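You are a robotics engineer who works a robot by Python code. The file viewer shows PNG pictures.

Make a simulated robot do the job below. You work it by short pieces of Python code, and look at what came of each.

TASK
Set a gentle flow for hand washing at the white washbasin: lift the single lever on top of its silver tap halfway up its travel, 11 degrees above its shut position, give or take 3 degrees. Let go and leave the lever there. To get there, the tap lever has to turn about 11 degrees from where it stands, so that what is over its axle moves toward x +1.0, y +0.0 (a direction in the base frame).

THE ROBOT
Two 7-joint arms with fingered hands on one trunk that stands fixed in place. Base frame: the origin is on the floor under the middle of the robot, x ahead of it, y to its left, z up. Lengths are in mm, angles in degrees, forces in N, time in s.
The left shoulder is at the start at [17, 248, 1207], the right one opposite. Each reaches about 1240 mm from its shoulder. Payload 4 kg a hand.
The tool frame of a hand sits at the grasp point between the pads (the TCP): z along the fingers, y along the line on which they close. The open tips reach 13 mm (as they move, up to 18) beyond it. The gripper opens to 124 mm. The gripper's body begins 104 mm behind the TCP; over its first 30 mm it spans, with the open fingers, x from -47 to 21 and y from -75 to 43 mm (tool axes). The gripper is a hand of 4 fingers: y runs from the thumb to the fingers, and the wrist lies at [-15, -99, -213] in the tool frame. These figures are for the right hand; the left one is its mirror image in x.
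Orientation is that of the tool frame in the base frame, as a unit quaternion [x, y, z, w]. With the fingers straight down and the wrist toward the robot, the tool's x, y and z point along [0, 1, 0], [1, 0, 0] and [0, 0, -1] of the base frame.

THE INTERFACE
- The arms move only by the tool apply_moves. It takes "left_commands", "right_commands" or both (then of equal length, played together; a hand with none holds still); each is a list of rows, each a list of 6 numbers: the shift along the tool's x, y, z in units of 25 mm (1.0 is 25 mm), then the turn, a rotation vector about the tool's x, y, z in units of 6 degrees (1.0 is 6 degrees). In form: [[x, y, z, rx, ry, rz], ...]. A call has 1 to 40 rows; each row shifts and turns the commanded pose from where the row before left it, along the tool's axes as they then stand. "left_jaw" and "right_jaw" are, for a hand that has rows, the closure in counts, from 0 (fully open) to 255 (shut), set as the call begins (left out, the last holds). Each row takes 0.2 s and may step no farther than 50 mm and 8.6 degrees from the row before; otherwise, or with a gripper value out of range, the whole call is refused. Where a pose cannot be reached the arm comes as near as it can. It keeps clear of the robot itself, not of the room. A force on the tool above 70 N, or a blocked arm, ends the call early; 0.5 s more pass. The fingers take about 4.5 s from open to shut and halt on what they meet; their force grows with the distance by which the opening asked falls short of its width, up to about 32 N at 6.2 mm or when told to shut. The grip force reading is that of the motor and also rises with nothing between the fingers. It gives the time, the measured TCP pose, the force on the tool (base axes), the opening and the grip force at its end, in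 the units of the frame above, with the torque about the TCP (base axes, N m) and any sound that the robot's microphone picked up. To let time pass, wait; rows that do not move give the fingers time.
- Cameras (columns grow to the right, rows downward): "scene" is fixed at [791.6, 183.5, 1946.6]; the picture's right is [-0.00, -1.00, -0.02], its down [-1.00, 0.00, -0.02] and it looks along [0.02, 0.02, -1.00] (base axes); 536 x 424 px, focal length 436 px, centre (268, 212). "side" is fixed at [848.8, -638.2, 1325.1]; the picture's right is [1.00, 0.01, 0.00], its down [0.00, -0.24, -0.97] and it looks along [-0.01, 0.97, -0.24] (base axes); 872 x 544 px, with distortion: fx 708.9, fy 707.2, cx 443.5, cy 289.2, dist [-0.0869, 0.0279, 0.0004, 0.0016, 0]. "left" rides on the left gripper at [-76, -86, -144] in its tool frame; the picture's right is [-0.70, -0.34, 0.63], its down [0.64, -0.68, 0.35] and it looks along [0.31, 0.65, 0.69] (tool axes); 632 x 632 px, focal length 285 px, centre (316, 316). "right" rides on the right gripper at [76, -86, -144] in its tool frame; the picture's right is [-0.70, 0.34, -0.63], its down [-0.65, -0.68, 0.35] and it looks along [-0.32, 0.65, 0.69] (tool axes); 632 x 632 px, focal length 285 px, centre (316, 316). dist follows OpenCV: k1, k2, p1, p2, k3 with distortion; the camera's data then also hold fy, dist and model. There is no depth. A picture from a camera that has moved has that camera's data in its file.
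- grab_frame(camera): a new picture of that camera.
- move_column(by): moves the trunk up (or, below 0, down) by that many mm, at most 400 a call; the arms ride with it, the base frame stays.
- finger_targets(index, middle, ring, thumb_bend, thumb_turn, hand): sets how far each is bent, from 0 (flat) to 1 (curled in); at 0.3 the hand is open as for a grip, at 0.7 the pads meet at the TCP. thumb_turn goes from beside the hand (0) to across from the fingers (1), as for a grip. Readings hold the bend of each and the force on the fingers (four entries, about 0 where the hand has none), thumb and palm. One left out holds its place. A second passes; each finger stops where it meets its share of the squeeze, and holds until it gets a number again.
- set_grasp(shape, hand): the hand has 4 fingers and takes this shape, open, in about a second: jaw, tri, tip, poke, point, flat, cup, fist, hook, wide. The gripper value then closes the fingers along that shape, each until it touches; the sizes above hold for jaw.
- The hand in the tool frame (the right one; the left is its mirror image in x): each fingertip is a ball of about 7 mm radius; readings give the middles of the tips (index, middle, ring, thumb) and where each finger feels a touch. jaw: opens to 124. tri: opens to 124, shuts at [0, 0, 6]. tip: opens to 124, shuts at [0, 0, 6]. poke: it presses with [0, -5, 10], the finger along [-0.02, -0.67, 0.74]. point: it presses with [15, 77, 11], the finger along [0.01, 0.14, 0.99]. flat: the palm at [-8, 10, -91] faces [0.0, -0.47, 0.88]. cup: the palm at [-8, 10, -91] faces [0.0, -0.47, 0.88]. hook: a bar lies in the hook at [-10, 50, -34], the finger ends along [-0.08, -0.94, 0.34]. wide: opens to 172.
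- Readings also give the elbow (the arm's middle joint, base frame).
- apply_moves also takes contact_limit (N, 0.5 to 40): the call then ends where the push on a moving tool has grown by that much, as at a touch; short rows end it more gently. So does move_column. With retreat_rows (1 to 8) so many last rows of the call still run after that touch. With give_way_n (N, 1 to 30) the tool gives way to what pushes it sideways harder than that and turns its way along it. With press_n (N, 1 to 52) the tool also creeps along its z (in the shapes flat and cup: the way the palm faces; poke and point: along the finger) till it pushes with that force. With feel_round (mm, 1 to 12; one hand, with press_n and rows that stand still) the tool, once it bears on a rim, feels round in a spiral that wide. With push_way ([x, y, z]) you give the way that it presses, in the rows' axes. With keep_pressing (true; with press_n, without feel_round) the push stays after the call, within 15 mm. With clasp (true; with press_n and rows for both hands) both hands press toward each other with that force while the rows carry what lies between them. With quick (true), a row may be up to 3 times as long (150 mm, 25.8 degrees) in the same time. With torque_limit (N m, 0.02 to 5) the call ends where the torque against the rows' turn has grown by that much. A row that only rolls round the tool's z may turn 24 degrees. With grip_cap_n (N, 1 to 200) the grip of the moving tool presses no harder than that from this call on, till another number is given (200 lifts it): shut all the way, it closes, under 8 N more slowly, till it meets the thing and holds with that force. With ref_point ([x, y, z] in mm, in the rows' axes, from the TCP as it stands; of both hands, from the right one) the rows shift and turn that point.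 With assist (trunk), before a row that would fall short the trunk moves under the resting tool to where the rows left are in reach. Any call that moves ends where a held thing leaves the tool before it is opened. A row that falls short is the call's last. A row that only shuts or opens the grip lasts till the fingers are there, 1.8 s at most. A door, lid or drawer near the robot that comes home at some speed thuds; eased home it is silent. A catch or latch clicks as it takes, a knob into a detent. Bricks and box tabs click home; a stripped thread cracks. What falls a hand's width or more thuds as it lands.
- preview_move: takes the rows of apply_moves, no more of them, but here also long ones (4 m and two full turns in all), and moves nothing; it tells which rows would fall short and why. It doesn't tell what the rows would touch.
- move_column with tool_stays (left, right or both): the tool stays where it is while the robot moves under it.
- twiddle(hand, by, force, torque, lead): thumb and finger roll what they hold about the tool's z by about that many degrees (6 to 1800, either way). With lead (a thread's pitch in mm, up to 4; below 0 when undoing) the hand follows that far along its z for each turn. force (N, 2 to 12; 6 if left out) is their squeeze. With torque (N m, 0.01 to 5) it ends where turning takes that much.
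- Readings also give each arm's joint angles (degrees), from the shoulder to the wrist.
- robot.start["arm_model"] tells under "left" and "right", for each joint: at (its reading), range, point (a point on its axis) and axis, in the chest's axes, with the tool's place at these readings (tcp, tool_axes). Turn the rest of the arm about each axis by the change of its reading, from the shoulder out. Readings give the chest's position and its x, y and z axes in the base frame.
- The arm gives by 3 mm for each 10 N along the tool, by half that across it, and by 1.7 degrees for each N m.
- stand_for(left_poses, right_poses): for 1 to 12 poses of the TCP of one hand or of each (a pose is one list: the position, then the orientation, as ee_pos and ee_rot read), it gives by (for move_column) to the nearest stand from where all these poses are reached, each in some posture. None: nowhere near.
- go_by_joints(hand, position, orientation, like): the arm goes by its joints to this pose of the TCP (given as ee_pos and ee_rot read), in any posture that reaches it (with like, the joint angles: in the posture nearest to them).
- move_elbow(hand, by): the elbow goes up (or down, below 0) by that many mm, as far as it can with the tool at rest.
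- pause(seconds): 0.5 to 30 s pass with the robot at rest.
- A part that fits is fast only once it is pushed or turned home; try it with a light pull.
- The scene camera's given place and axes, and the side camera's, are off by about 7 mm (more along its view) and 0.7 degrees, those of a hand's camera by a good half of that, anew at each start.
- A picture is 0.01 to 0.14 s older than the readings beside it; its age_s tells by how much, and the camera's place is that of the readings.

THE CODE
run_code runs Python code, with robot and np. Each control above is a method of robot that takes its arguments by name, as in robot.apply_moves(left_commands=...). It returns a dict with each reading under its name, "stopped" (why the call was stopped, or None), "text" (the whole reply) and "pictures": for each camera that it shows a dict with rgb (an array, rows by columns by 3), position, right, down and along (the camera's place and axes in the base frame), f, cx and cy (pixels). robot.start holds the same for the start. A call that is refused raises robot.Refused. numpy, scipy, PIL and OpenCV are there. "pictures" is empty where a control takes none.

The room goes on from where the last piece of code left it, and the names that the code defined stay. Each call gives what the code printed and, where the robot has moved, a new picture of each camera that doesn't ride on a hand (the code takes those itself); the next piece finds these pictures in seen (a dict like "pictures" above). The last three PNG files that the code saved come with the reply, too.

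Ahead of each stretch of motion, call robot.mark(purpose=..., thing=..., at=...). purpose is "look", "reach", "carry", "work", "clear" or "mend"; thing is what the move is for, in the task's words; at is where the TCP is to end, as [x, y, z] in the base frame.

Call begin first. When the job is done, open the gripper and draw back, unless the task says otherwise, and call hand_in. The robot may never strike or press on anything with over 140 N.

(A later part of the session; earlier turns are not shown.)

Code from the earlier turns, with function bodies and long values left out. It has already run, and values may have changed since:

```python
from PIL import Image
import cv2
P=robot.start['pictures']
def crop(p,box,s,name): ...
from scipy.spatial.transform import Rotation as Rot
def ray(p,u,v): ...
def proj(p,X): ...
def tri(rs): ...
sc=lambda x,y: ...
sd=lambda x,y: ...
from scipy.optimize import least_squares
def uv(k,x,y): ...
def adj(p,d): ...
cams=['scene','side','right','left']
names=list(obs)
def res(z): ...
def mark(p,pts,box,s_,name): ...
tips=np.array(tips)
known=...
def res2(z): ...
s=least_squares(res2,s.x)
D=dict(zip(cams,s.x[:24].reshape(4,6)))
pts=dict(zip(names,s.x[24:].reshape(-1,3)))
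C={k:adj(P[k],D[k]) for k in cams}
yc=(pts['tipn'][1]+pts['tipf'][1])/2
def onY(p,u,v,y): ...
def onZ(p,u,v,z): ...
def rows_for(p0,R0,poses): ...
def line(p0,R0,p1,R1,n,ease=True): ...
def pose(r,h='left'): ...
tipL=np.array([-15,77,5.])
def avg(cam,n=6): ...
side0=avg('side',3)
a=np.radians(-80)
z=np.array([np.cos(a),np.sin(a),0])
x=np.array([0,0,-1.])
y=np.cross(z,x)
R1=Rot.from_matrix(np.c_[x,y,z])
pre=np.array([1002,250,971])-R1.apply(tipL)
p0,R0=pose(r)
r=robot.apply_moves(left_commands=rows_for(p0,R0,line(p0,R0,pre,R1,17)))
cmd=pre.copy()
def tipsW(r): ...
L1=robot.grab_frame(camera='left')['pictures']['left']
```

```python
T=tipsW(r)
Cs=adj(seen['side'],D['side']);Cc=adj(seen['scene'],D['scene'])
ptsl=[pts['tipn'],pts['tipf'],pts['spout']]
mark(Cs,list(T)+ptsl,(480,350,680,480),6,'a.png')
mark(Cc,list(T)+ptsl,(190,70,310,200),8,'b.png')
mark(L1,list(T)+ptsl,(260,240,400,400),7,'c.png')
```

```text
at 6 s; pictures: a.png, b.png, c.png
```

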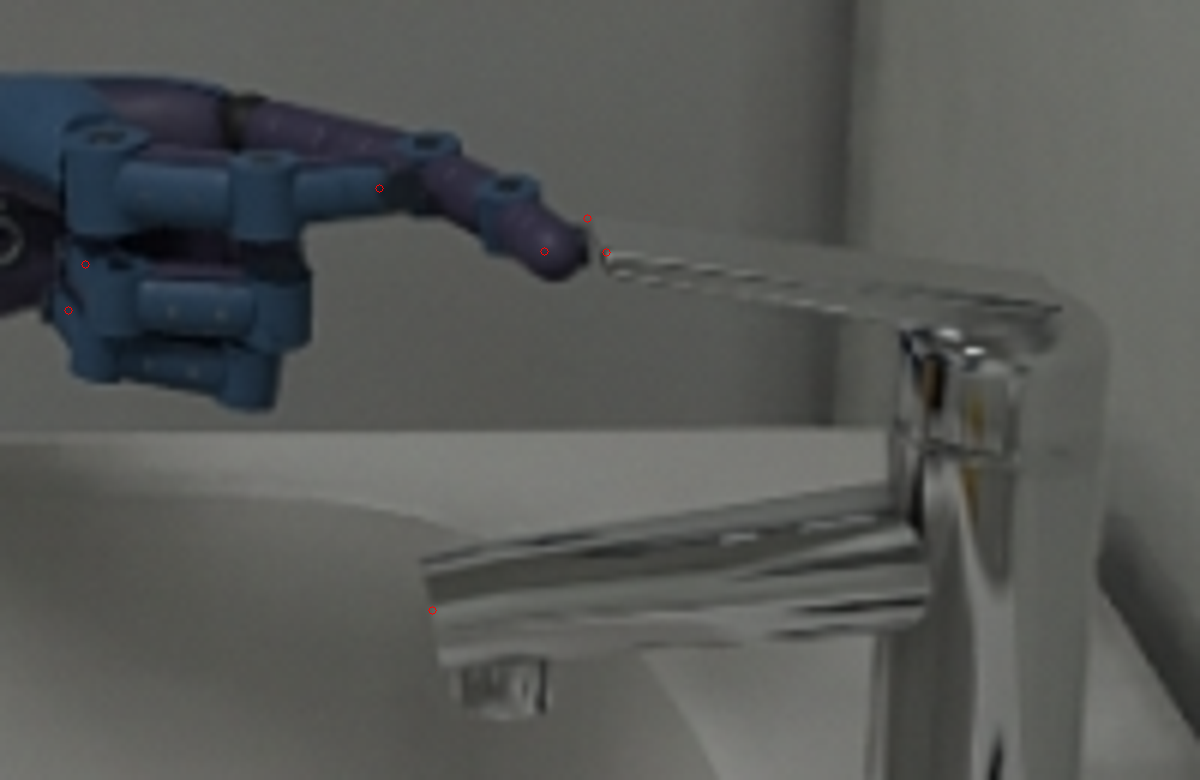

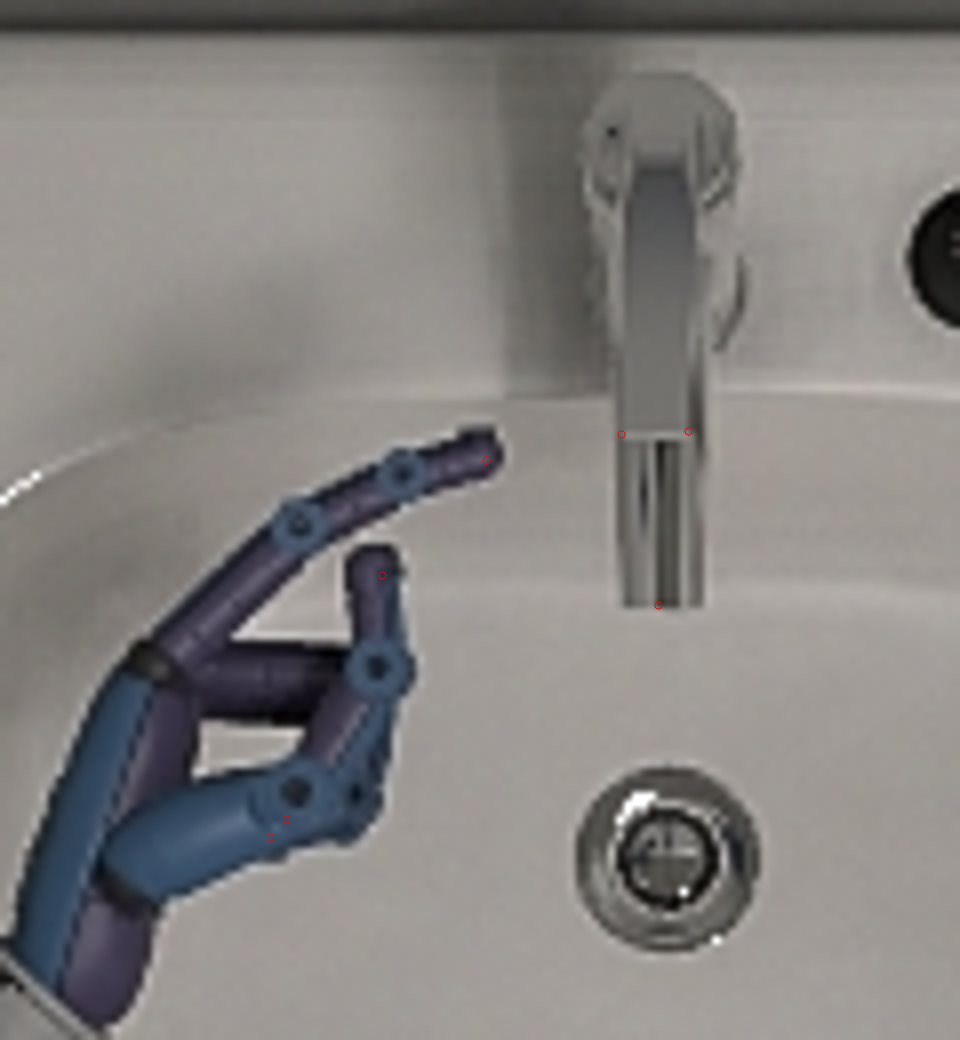

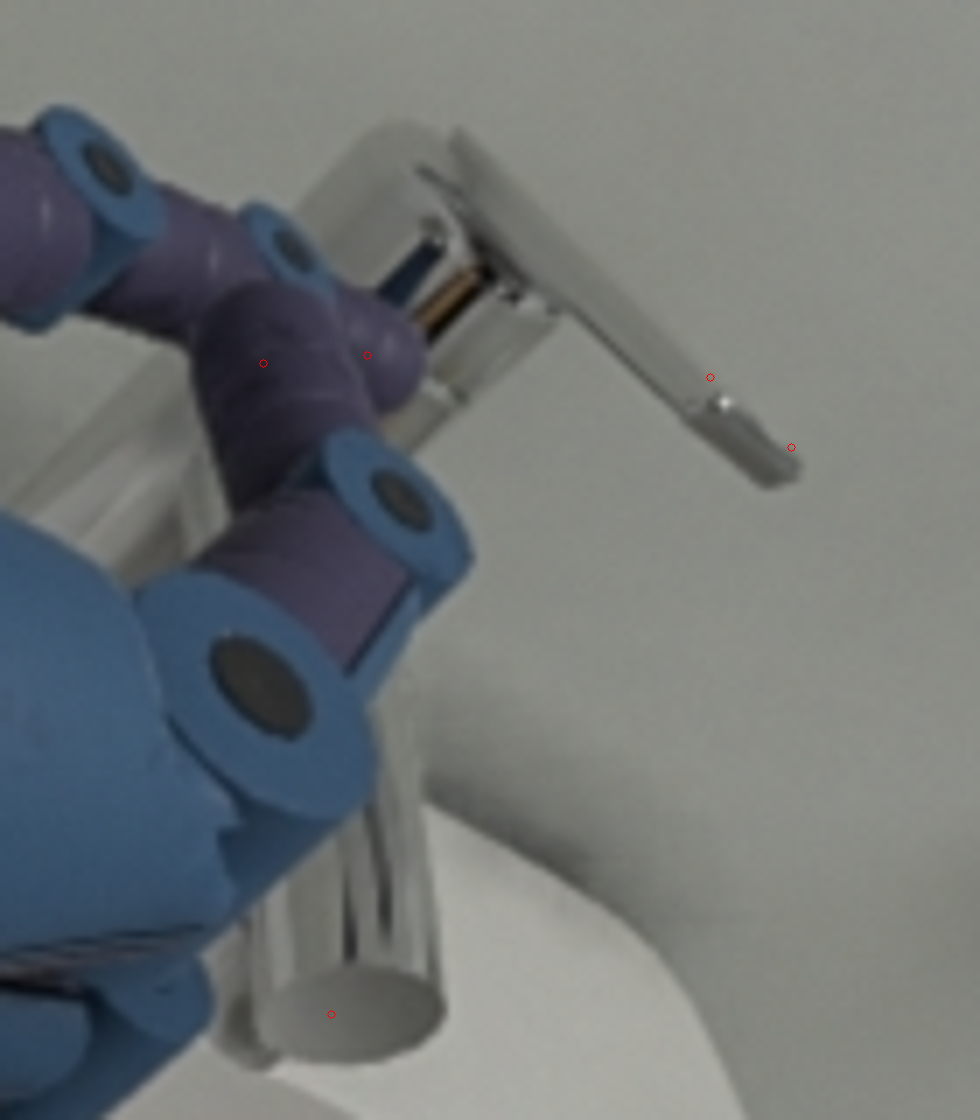

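```python
tip0=tipsW(r)[0]
under=cmd+np.array([1014,201,975])-tip0
robot.mark(purpose='reach',thing='tap lever',at=[float(v) for v in pose(r)[0]+under-cmd])
r=robot.apply_moves(left_commands=rows_for(cmd,R1,line(cmd,R1,under,R1,5)));cmd=under.copy()
print(r['stopped'],r['left_force'],r['left_finger forces'],tipsW(r)[0])
L2=robot.grab_frame(camera='left')['pictures']['left'];r2=r
piv=np.array([1087,201,958.]);c0=np.array([1014,201,982.7])
def arc(deg): return piv+Rot.from_euler('y',deg,degrees=True).apply(c0-piv)
off=cmd-np.array([1014,201,975])
if r['stopped'] is None and max(r['left_finger forces'])<1:
    way=[np.array([1014,201,979]),c0]+[arc(d) for d in np.linspace(0,9.5,7)[1:]]
    robot.mark(purpose='work',thing='tap lever',at=[float(v) for v in pose(r)[0]+way[-1]+off-cmd])
    r=robot.apply_moves(left_commands=rows_for(cmd,R1,[(w+off,R1) for w in way]),contact_limit=20);cmd=way[-1]+off
    print(r['text'][:900]);print(tipsW(r)[0])
L3=robot.grab_frame(camera='left')['pictures']['left'];r3=r
S3=robot.grab_frame(camera='side')['pictures']['side']
crop(L2,(260,200,420,360),6,'a.png');crop(L3,(260,200,420,360),6,'b.png');crop(S3,(570,360,675,435),10,'c.png')
```

```text
None [0.7, -0.1, 0.6] [0.1, 0.0, 0.0, 0.0, 0.0, 0.0] [1014.91  200.76  974.66]
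clock: 9.5
left_ee_pos: [945.7, 190.5, 978.6]
left_ee_rot: [0.455, 0.542, -0.454, 0.541]
left_force: [-2.0, 0.3, -0.3]
left_ft_torque: [0.0, 0.07, 0.04]
left_width: 116.2
left_finger_force: 0.0
left_shape: point
left_bend: [0.26, 1.0, 1.0, 1.0, 0.89]
left_finger forces: [1.5, 0.0, 0.1, 0.1, 0.2, 0.0]
left_fingertips: [[-14.9, 76.1, 5.2], [10.0, -11.0, -70.0], [24.0, -13.5, -76.7], [-19.7, 47.8, -29.8]]
left_touch: [[-20.2, 80.5, 4.8], -, -, -]
left_joint angles: [38.5, 13.3, -2.2, 75.7, 82.0, -48.5, 29.9]
left_elbow: [347.5, 366.7, 820.6]
right_ee_pos: [712.4, -167.3, 1191.4]
right_ee_rot: [0.708, 0.706, -0.001, -0.001]
right_force: [0.4, 0.0, -1.0]
right_ft_torque: [0.02, -0.01, -0.02]
right_width: 123.6
right_finger_force: 0.0
right_shape: jaw
right_bend: [0.3, 0.3, 0.3, 0.3, 0.98]
right_finger forces: [0.0, 0.0, 0.1, 0.0, 0.0, 0.1]
right_fingertips: [[8.0, 68.5, 5.0], [-8.5, 69.7, 5.3
[1021.55  198.54  993.5 ]
at 10 s; pictures: scene, side, a.png, b.png, c.png
```

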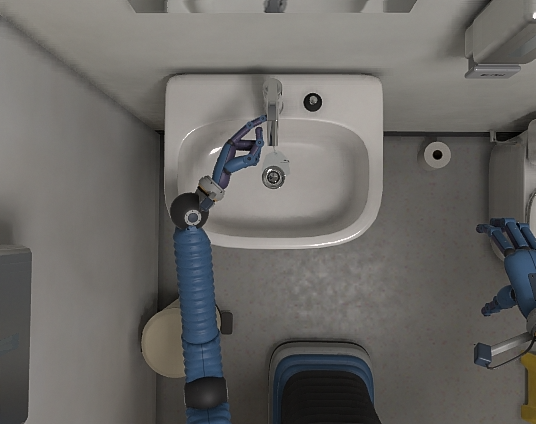

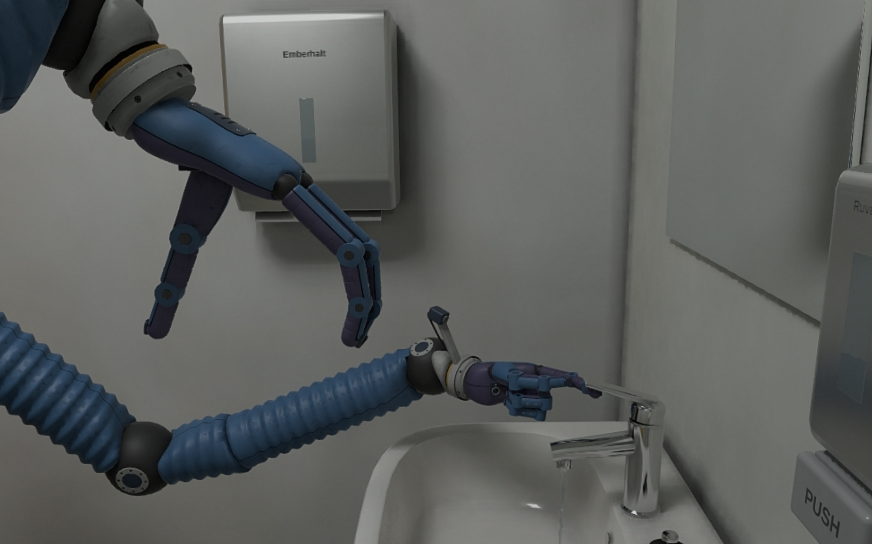

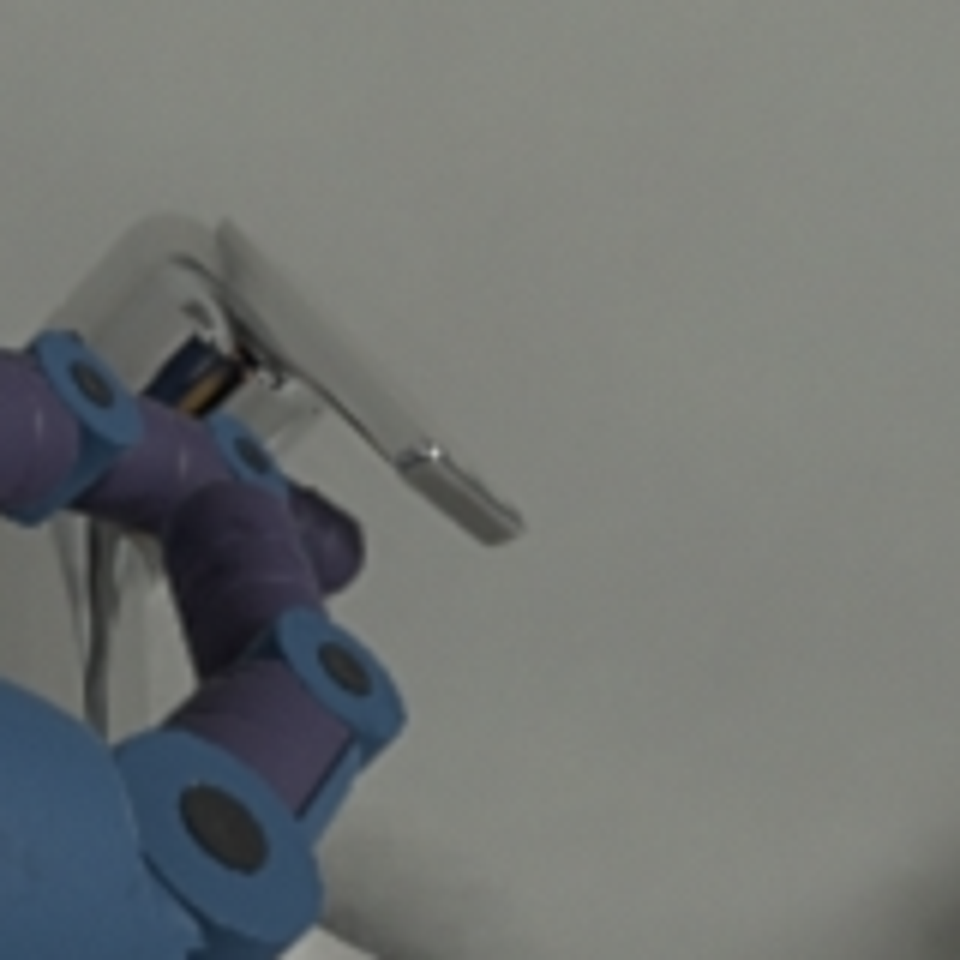

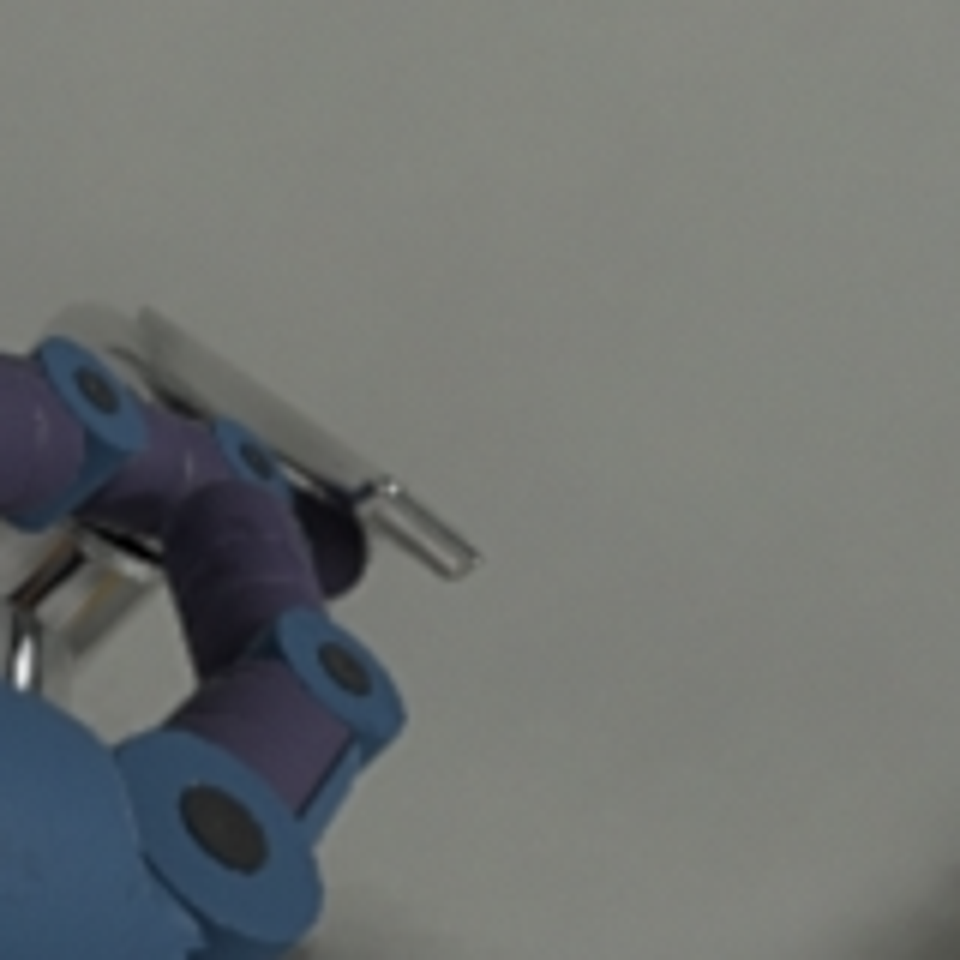

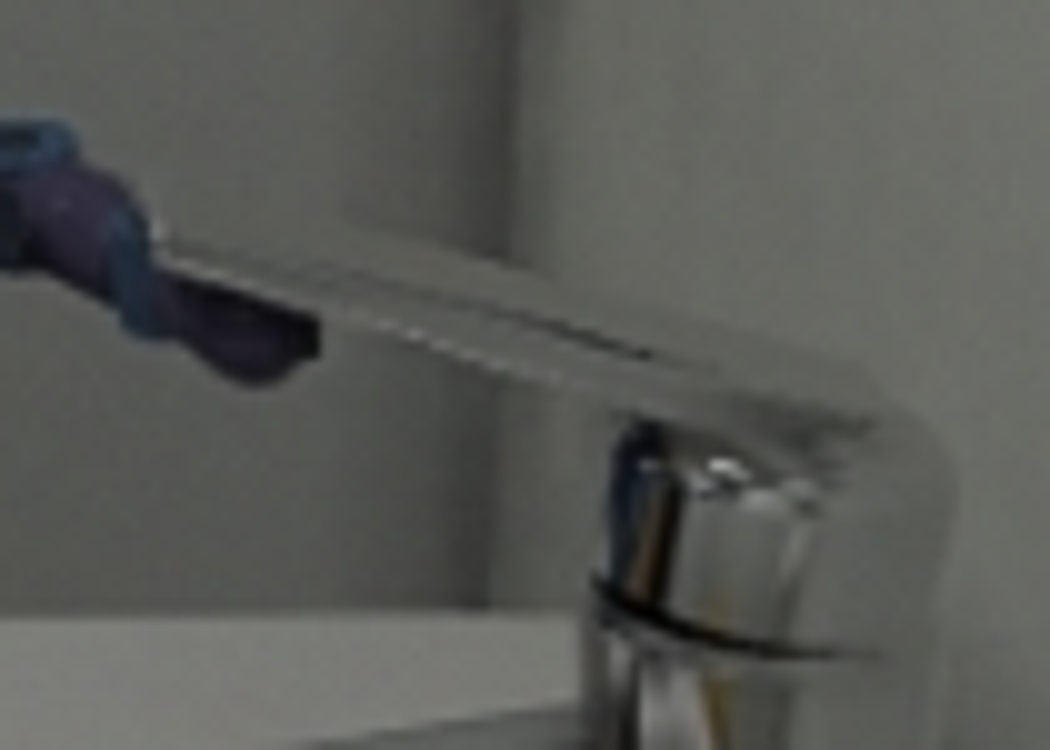

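```python
def enh(p,box,s,lo=55,hi=135):
    g=cv2.cvtColor(p['rgb'],cv2.COLOR_RGB2GRAY)[box[1]:box[3],box[0]:box[2]].astype(np.float32)
    g=cv2.resize(g,None,fx=s,fy=s,interpolation=cv2.INTER_CUBIC)
    return np.clip((g-lo)/(hi-lo)*255,0,255).astype(np.uint8)
S3=avg('side',3)
box=(570,365,675,425)
Image.fromarray(np.vstack([enh(side0,box,10),enh(S3,box,10)])).save('a.png')
def W(x,y,dy=-9.5,y0=360): return onY(C['side'],570+x/10,y0+y/10,yc+dy)
def ang(a,b): return np.degrees(np.arctan2(a[2]-b[2],b[0]-a[0]))
a0,b0=W(112,327),W(868,415);a1,b1=W(157,230),W(880,428)
print(a0,b0,a1,b1,ang(a0,b0),ang(a1,b1))
print('lower edge',ang(W(135,357),W(500,417)),ang(W(175,262),W(550,382)))
# hand camera
for L,t,b in [(L2,(435,452),(225,218)),(L3,(392,487),(143,307))]:
    A=onY(L,260+t[0]/6,200+t[1]/6,yc+6);B=onY(L,260+b[0]/6,200+b[1]/6,yc+8);print(A,B,ang(A,B))
```

```text
[1002.55  193.1   996.31] [1097.4   193.1   983.42] [1007.64  193.1  1009.07] [1099.02  193.1   981.65] 7.740568503542355 16.700332031438748
lower edge 10.559765854690745 19.19296879216326
[999.55 208.6  998.75] [1087.51  210.6   986.89] 7.680467673147336
[1003.93  208.6  1010.13] [1090.07  210.6   985.48] 15.967111700242267
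at 13 s; pictures: a.png
```

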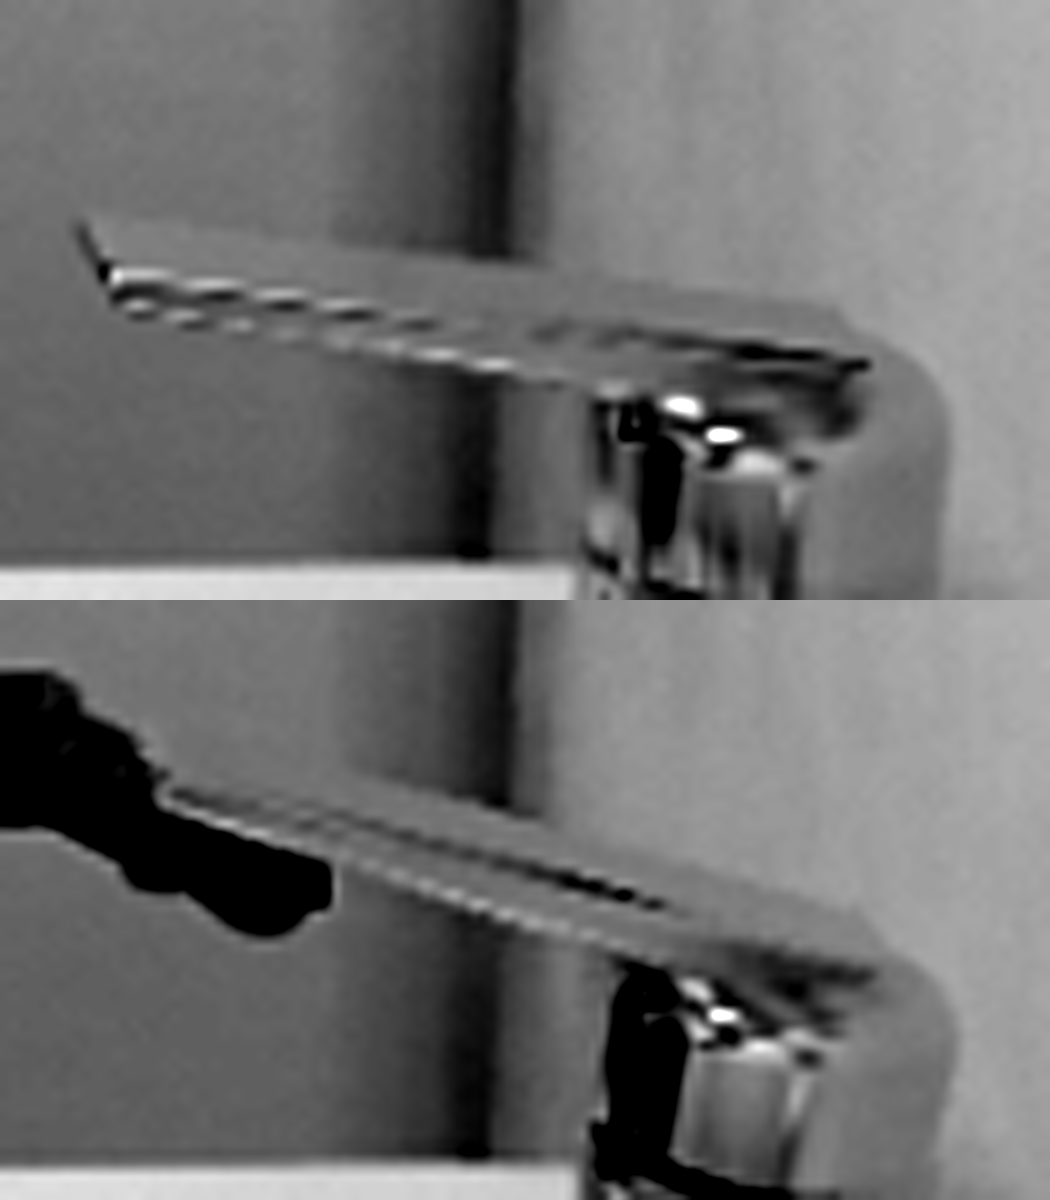

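```python
d=np.array([1.0,0,3.2])
robot.mark(purpose='work',thing='tap lever',at=[float(v) for v in pose(r)[0]+d])
r=robot.apply_moves(left_commands=rows_for(cmd,R1,line(cmd,R1,cmd+d,R1,3,ease=False)),contact_limit=20);cmd=cmd+d
print(r['stopped'],r['left_ee_pos'],r['left_force'],r['left_finger forces'],tipsW(r)[0])
L4=robot.grab_frame(camera='left')['pictures']['left'];r4=r
S4=avg('side',2)
crop(L4,(260,200,420,360),6,'b.png')
Image.fromarray(np.vstack([enh(side0,box,10),enh(S4,box,10)])).save('a.png')
crop(S4,(570,360,675,435),10,'c.png')
```

```text
None [945.2, 190.5, 981.3] [-0.3, 0.1, -1.8] [1.5, 0.0, 0.0, 0.0, 0.0, 0.0] [1020.49  199.03  995.27]
at 14 s; pictures: scene, side, b.png, a.png, c.png
```

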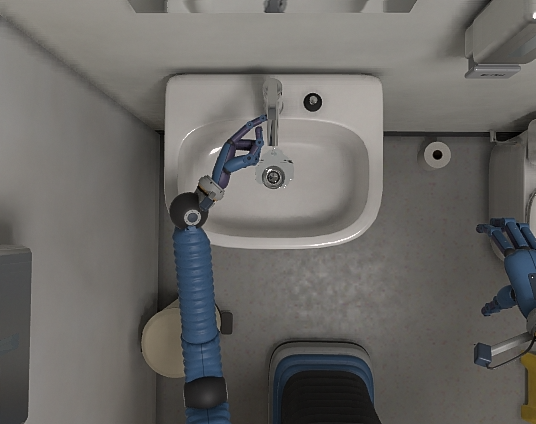

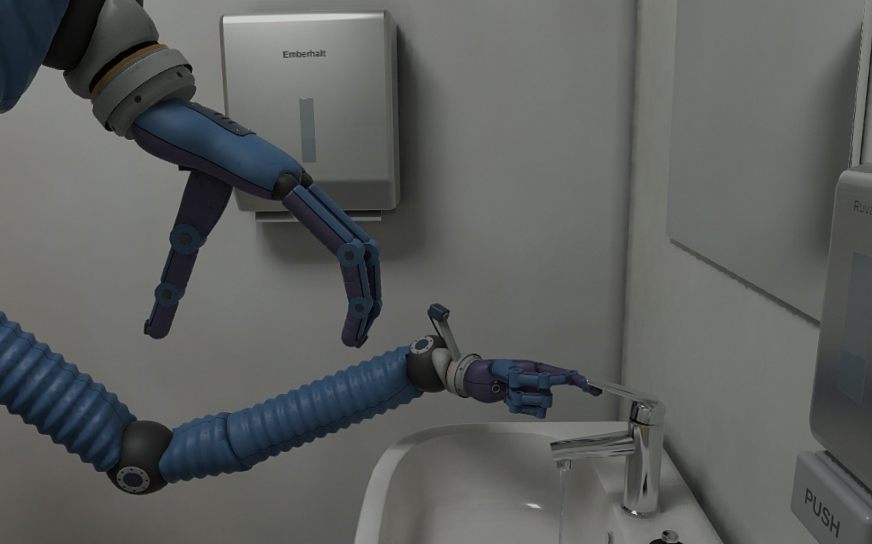

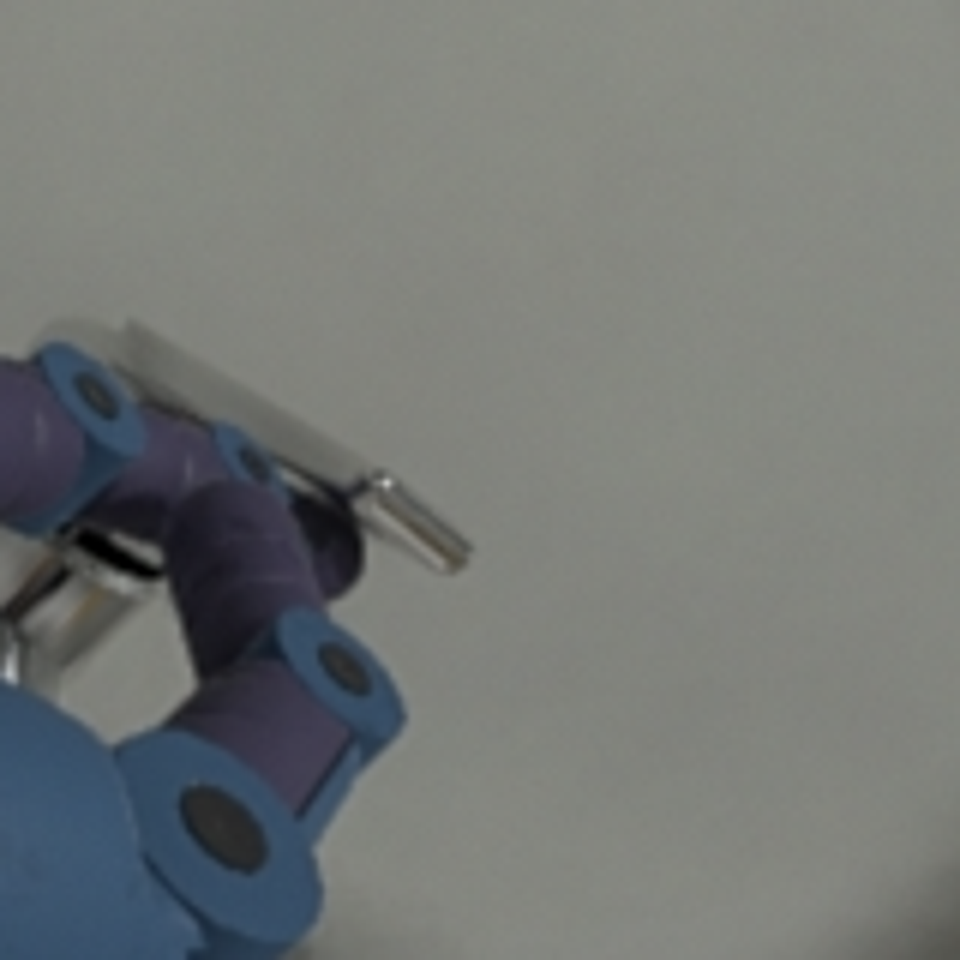

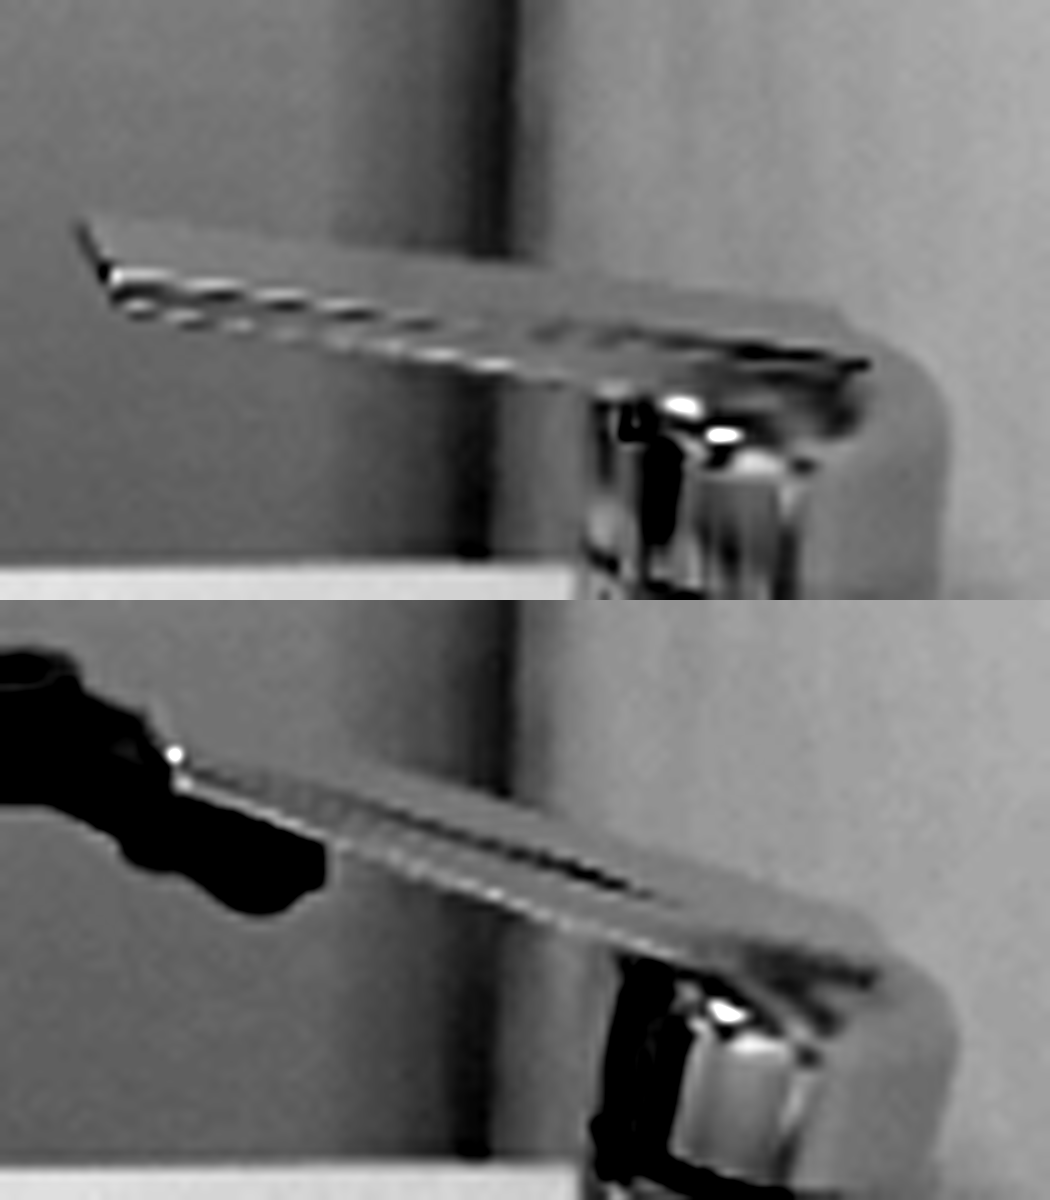

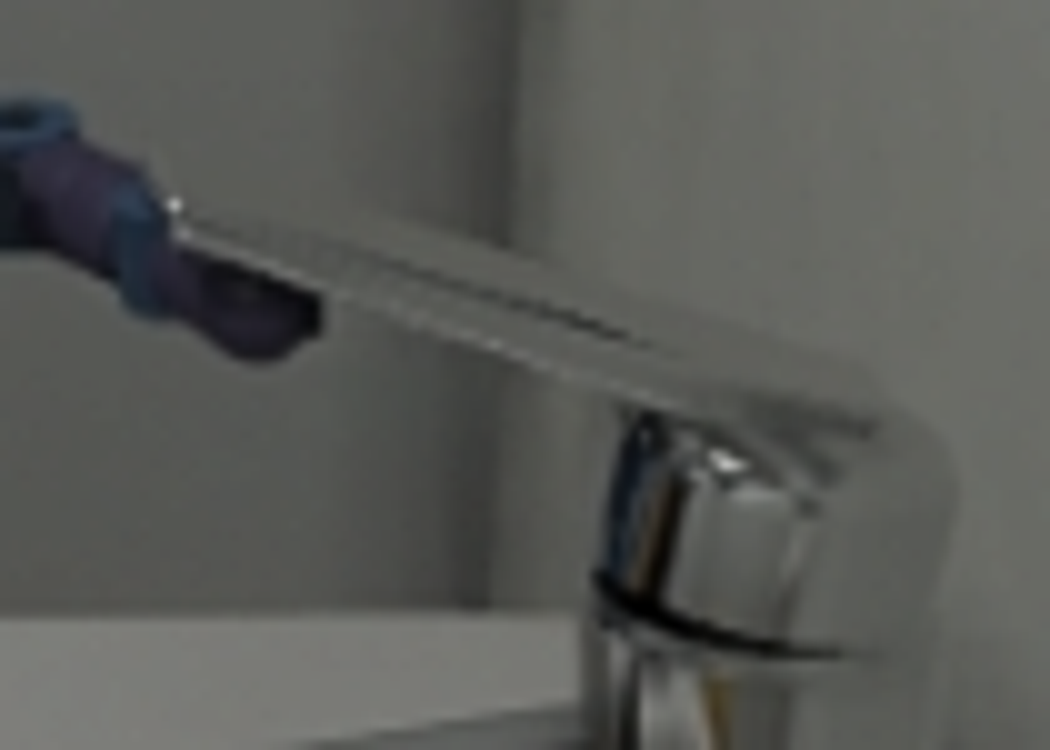

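```python
a1,b1=W(175,205),W(880,430)
print(a1,b1,ang(a1,b1)-ang(a0,b0))
print('lower edge',ang(W(185,233),W(650,397))-ang(W(135,357),W(500,417)))
print('far edge',ang(W(360,205,9.5),W(540,262,9.5))-ang(W(90,265,9.5),W(540,312,9.5)))
A=onY(L4,260+385/6,200+482/6,yc+6);B=onY(L4,260+130/6,200+319/6,yc+8);print(A,B,ang(A,B)-7.68)
```

```text
[1009.74  193.1  1012.33] [1099.04  193.1   981.38] 11.374146202129772
lower edge 10.322534261639742
far edge 11.954619876930058
[1003.25  208.6  1013.73] [1086.44  210.6   986.85] 10.229571801936444
at 14 s; pictures: none, as the robot has not moved
```

```python
ds=[(-1,0,-3),(-4,3,-8),(-11,15,-11),(-24,36,-11),(-44,60,-5),(-68,82,6),(-90,99,18),(-105,109,27),(-110,112,30)]
robot.mark(purpose='clear',thing='tap lever',at=[float(v) for v in pose(r)[0]+ds[-1]])
r=robot.apply_moves(left_commands=rows_for(cmd,R1,[(cmd+np.array(d),R1) for d in ds]),left_jaw=0);cmd=cmd+ds[-1]
print(r['stopped'],r['left_ee_pos'],r['left_force'],r['left_finger forces'])
if r['stopped'] is None:
    r=robot.set_grasp(shape='jaw',hand='left');print(r['stopped'],r['left_width'],tipsW(r))
S5=avg('side',3);c5=avg('scene',1)
Image.fromarray(np.vstack([enh(side0,box,10),enh(S5,box,10)])).save('a.png')
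crop(c5,(240,60,330,200),7,'b.png')
```

```text
None [833.5, 303.8, 1010.9] [-0.4, 0.6, 0.5] [0.0, 0.0, 0.0, 0.1, 0.1, 0.0]
None 104.3 [[ 904.2   310.3  1020.64]
 [ 898.58  310.17 1002.93]
 [ 892.01  313.12  987.12]
 [ 770.8   291.27 1013.46]]
at 18 s; pictures: scene, side, a.png, b.png
```

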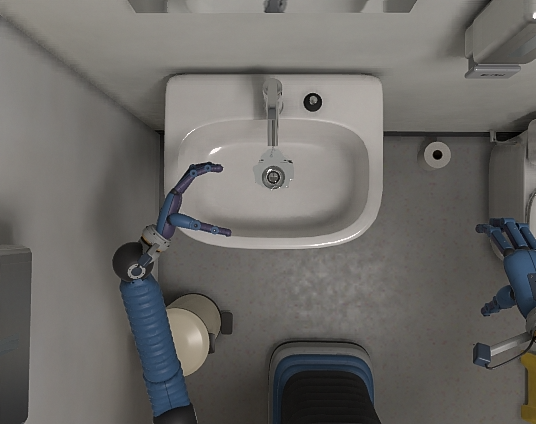

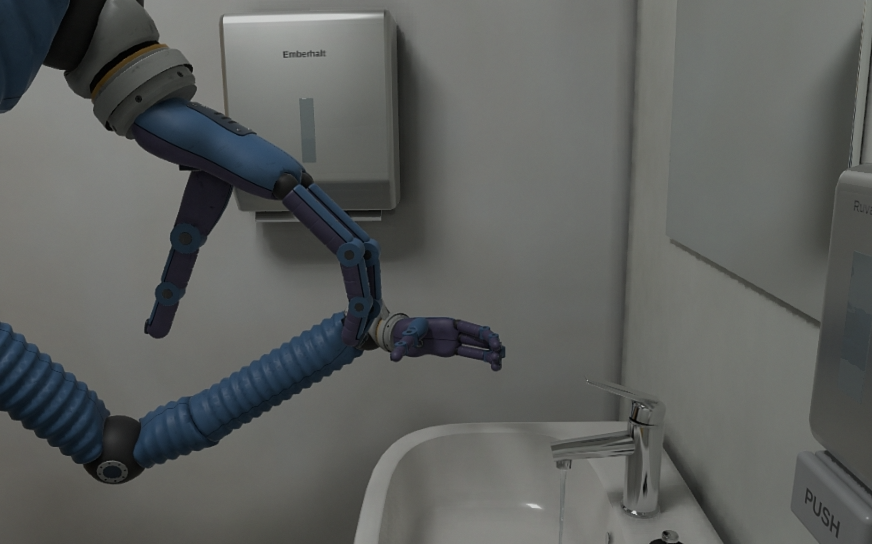

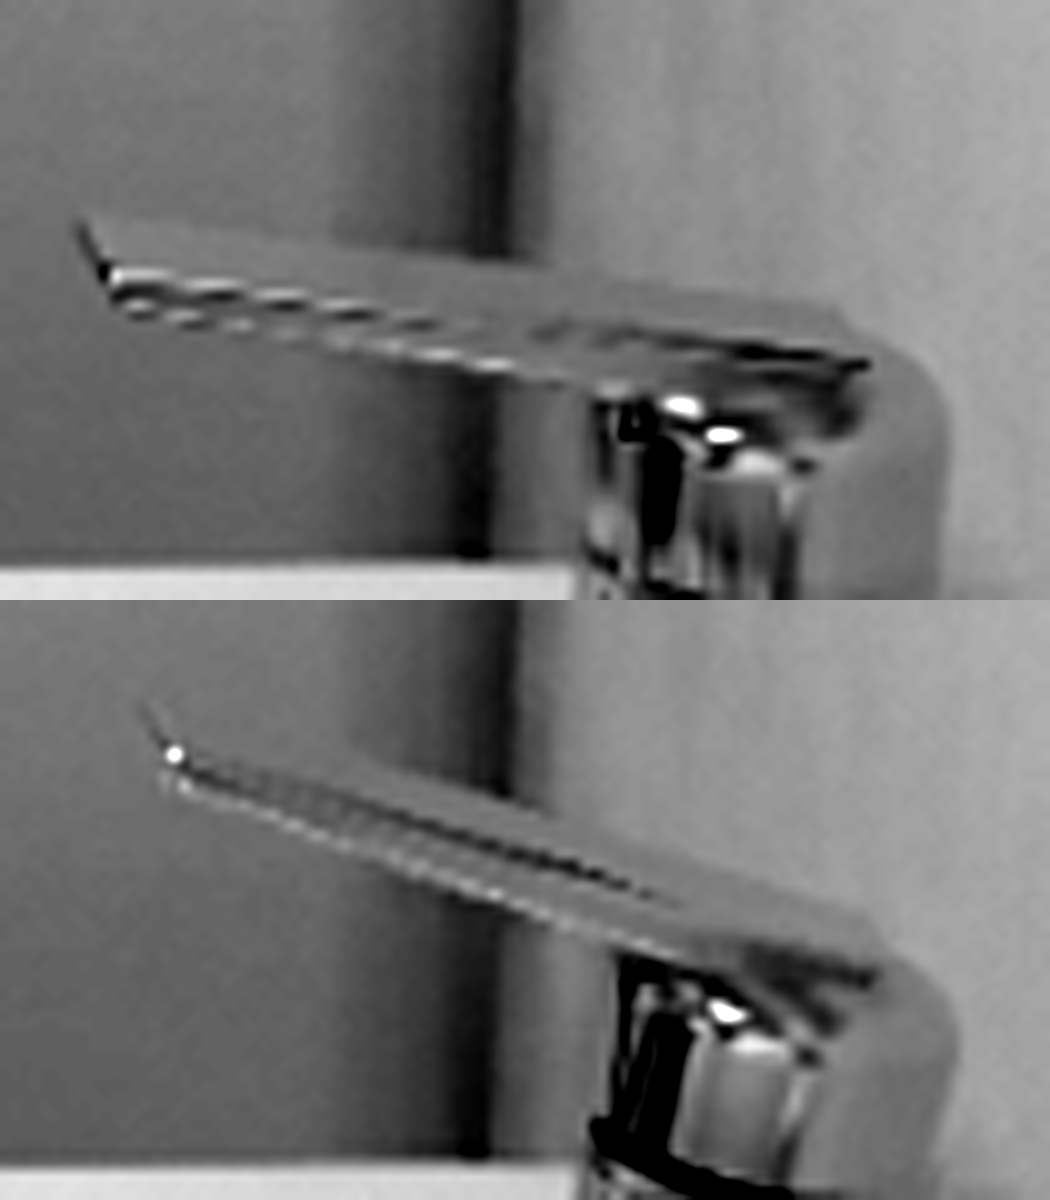

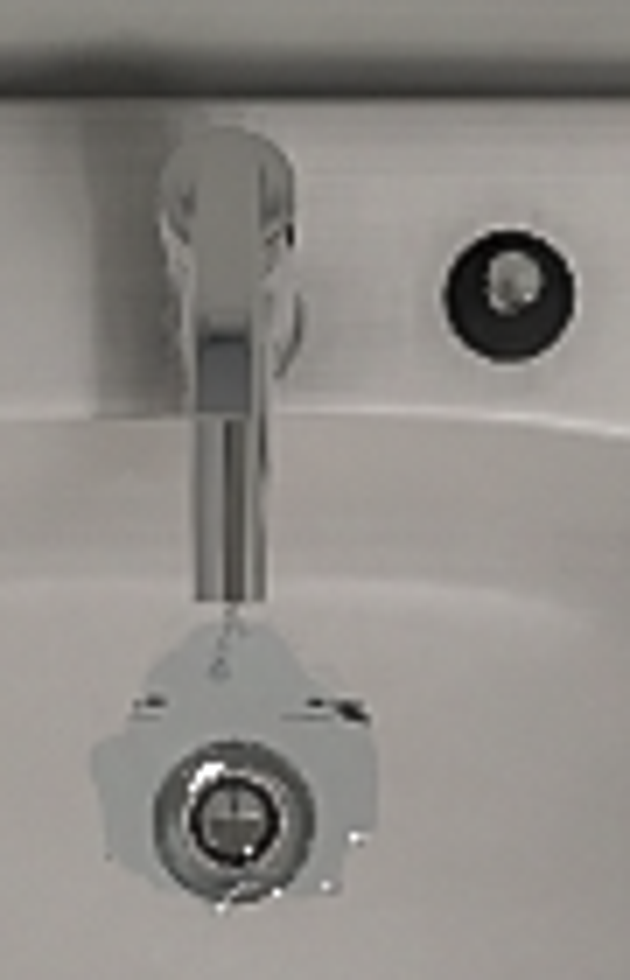

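Request:
hand_in()

```text
Handed in.
```

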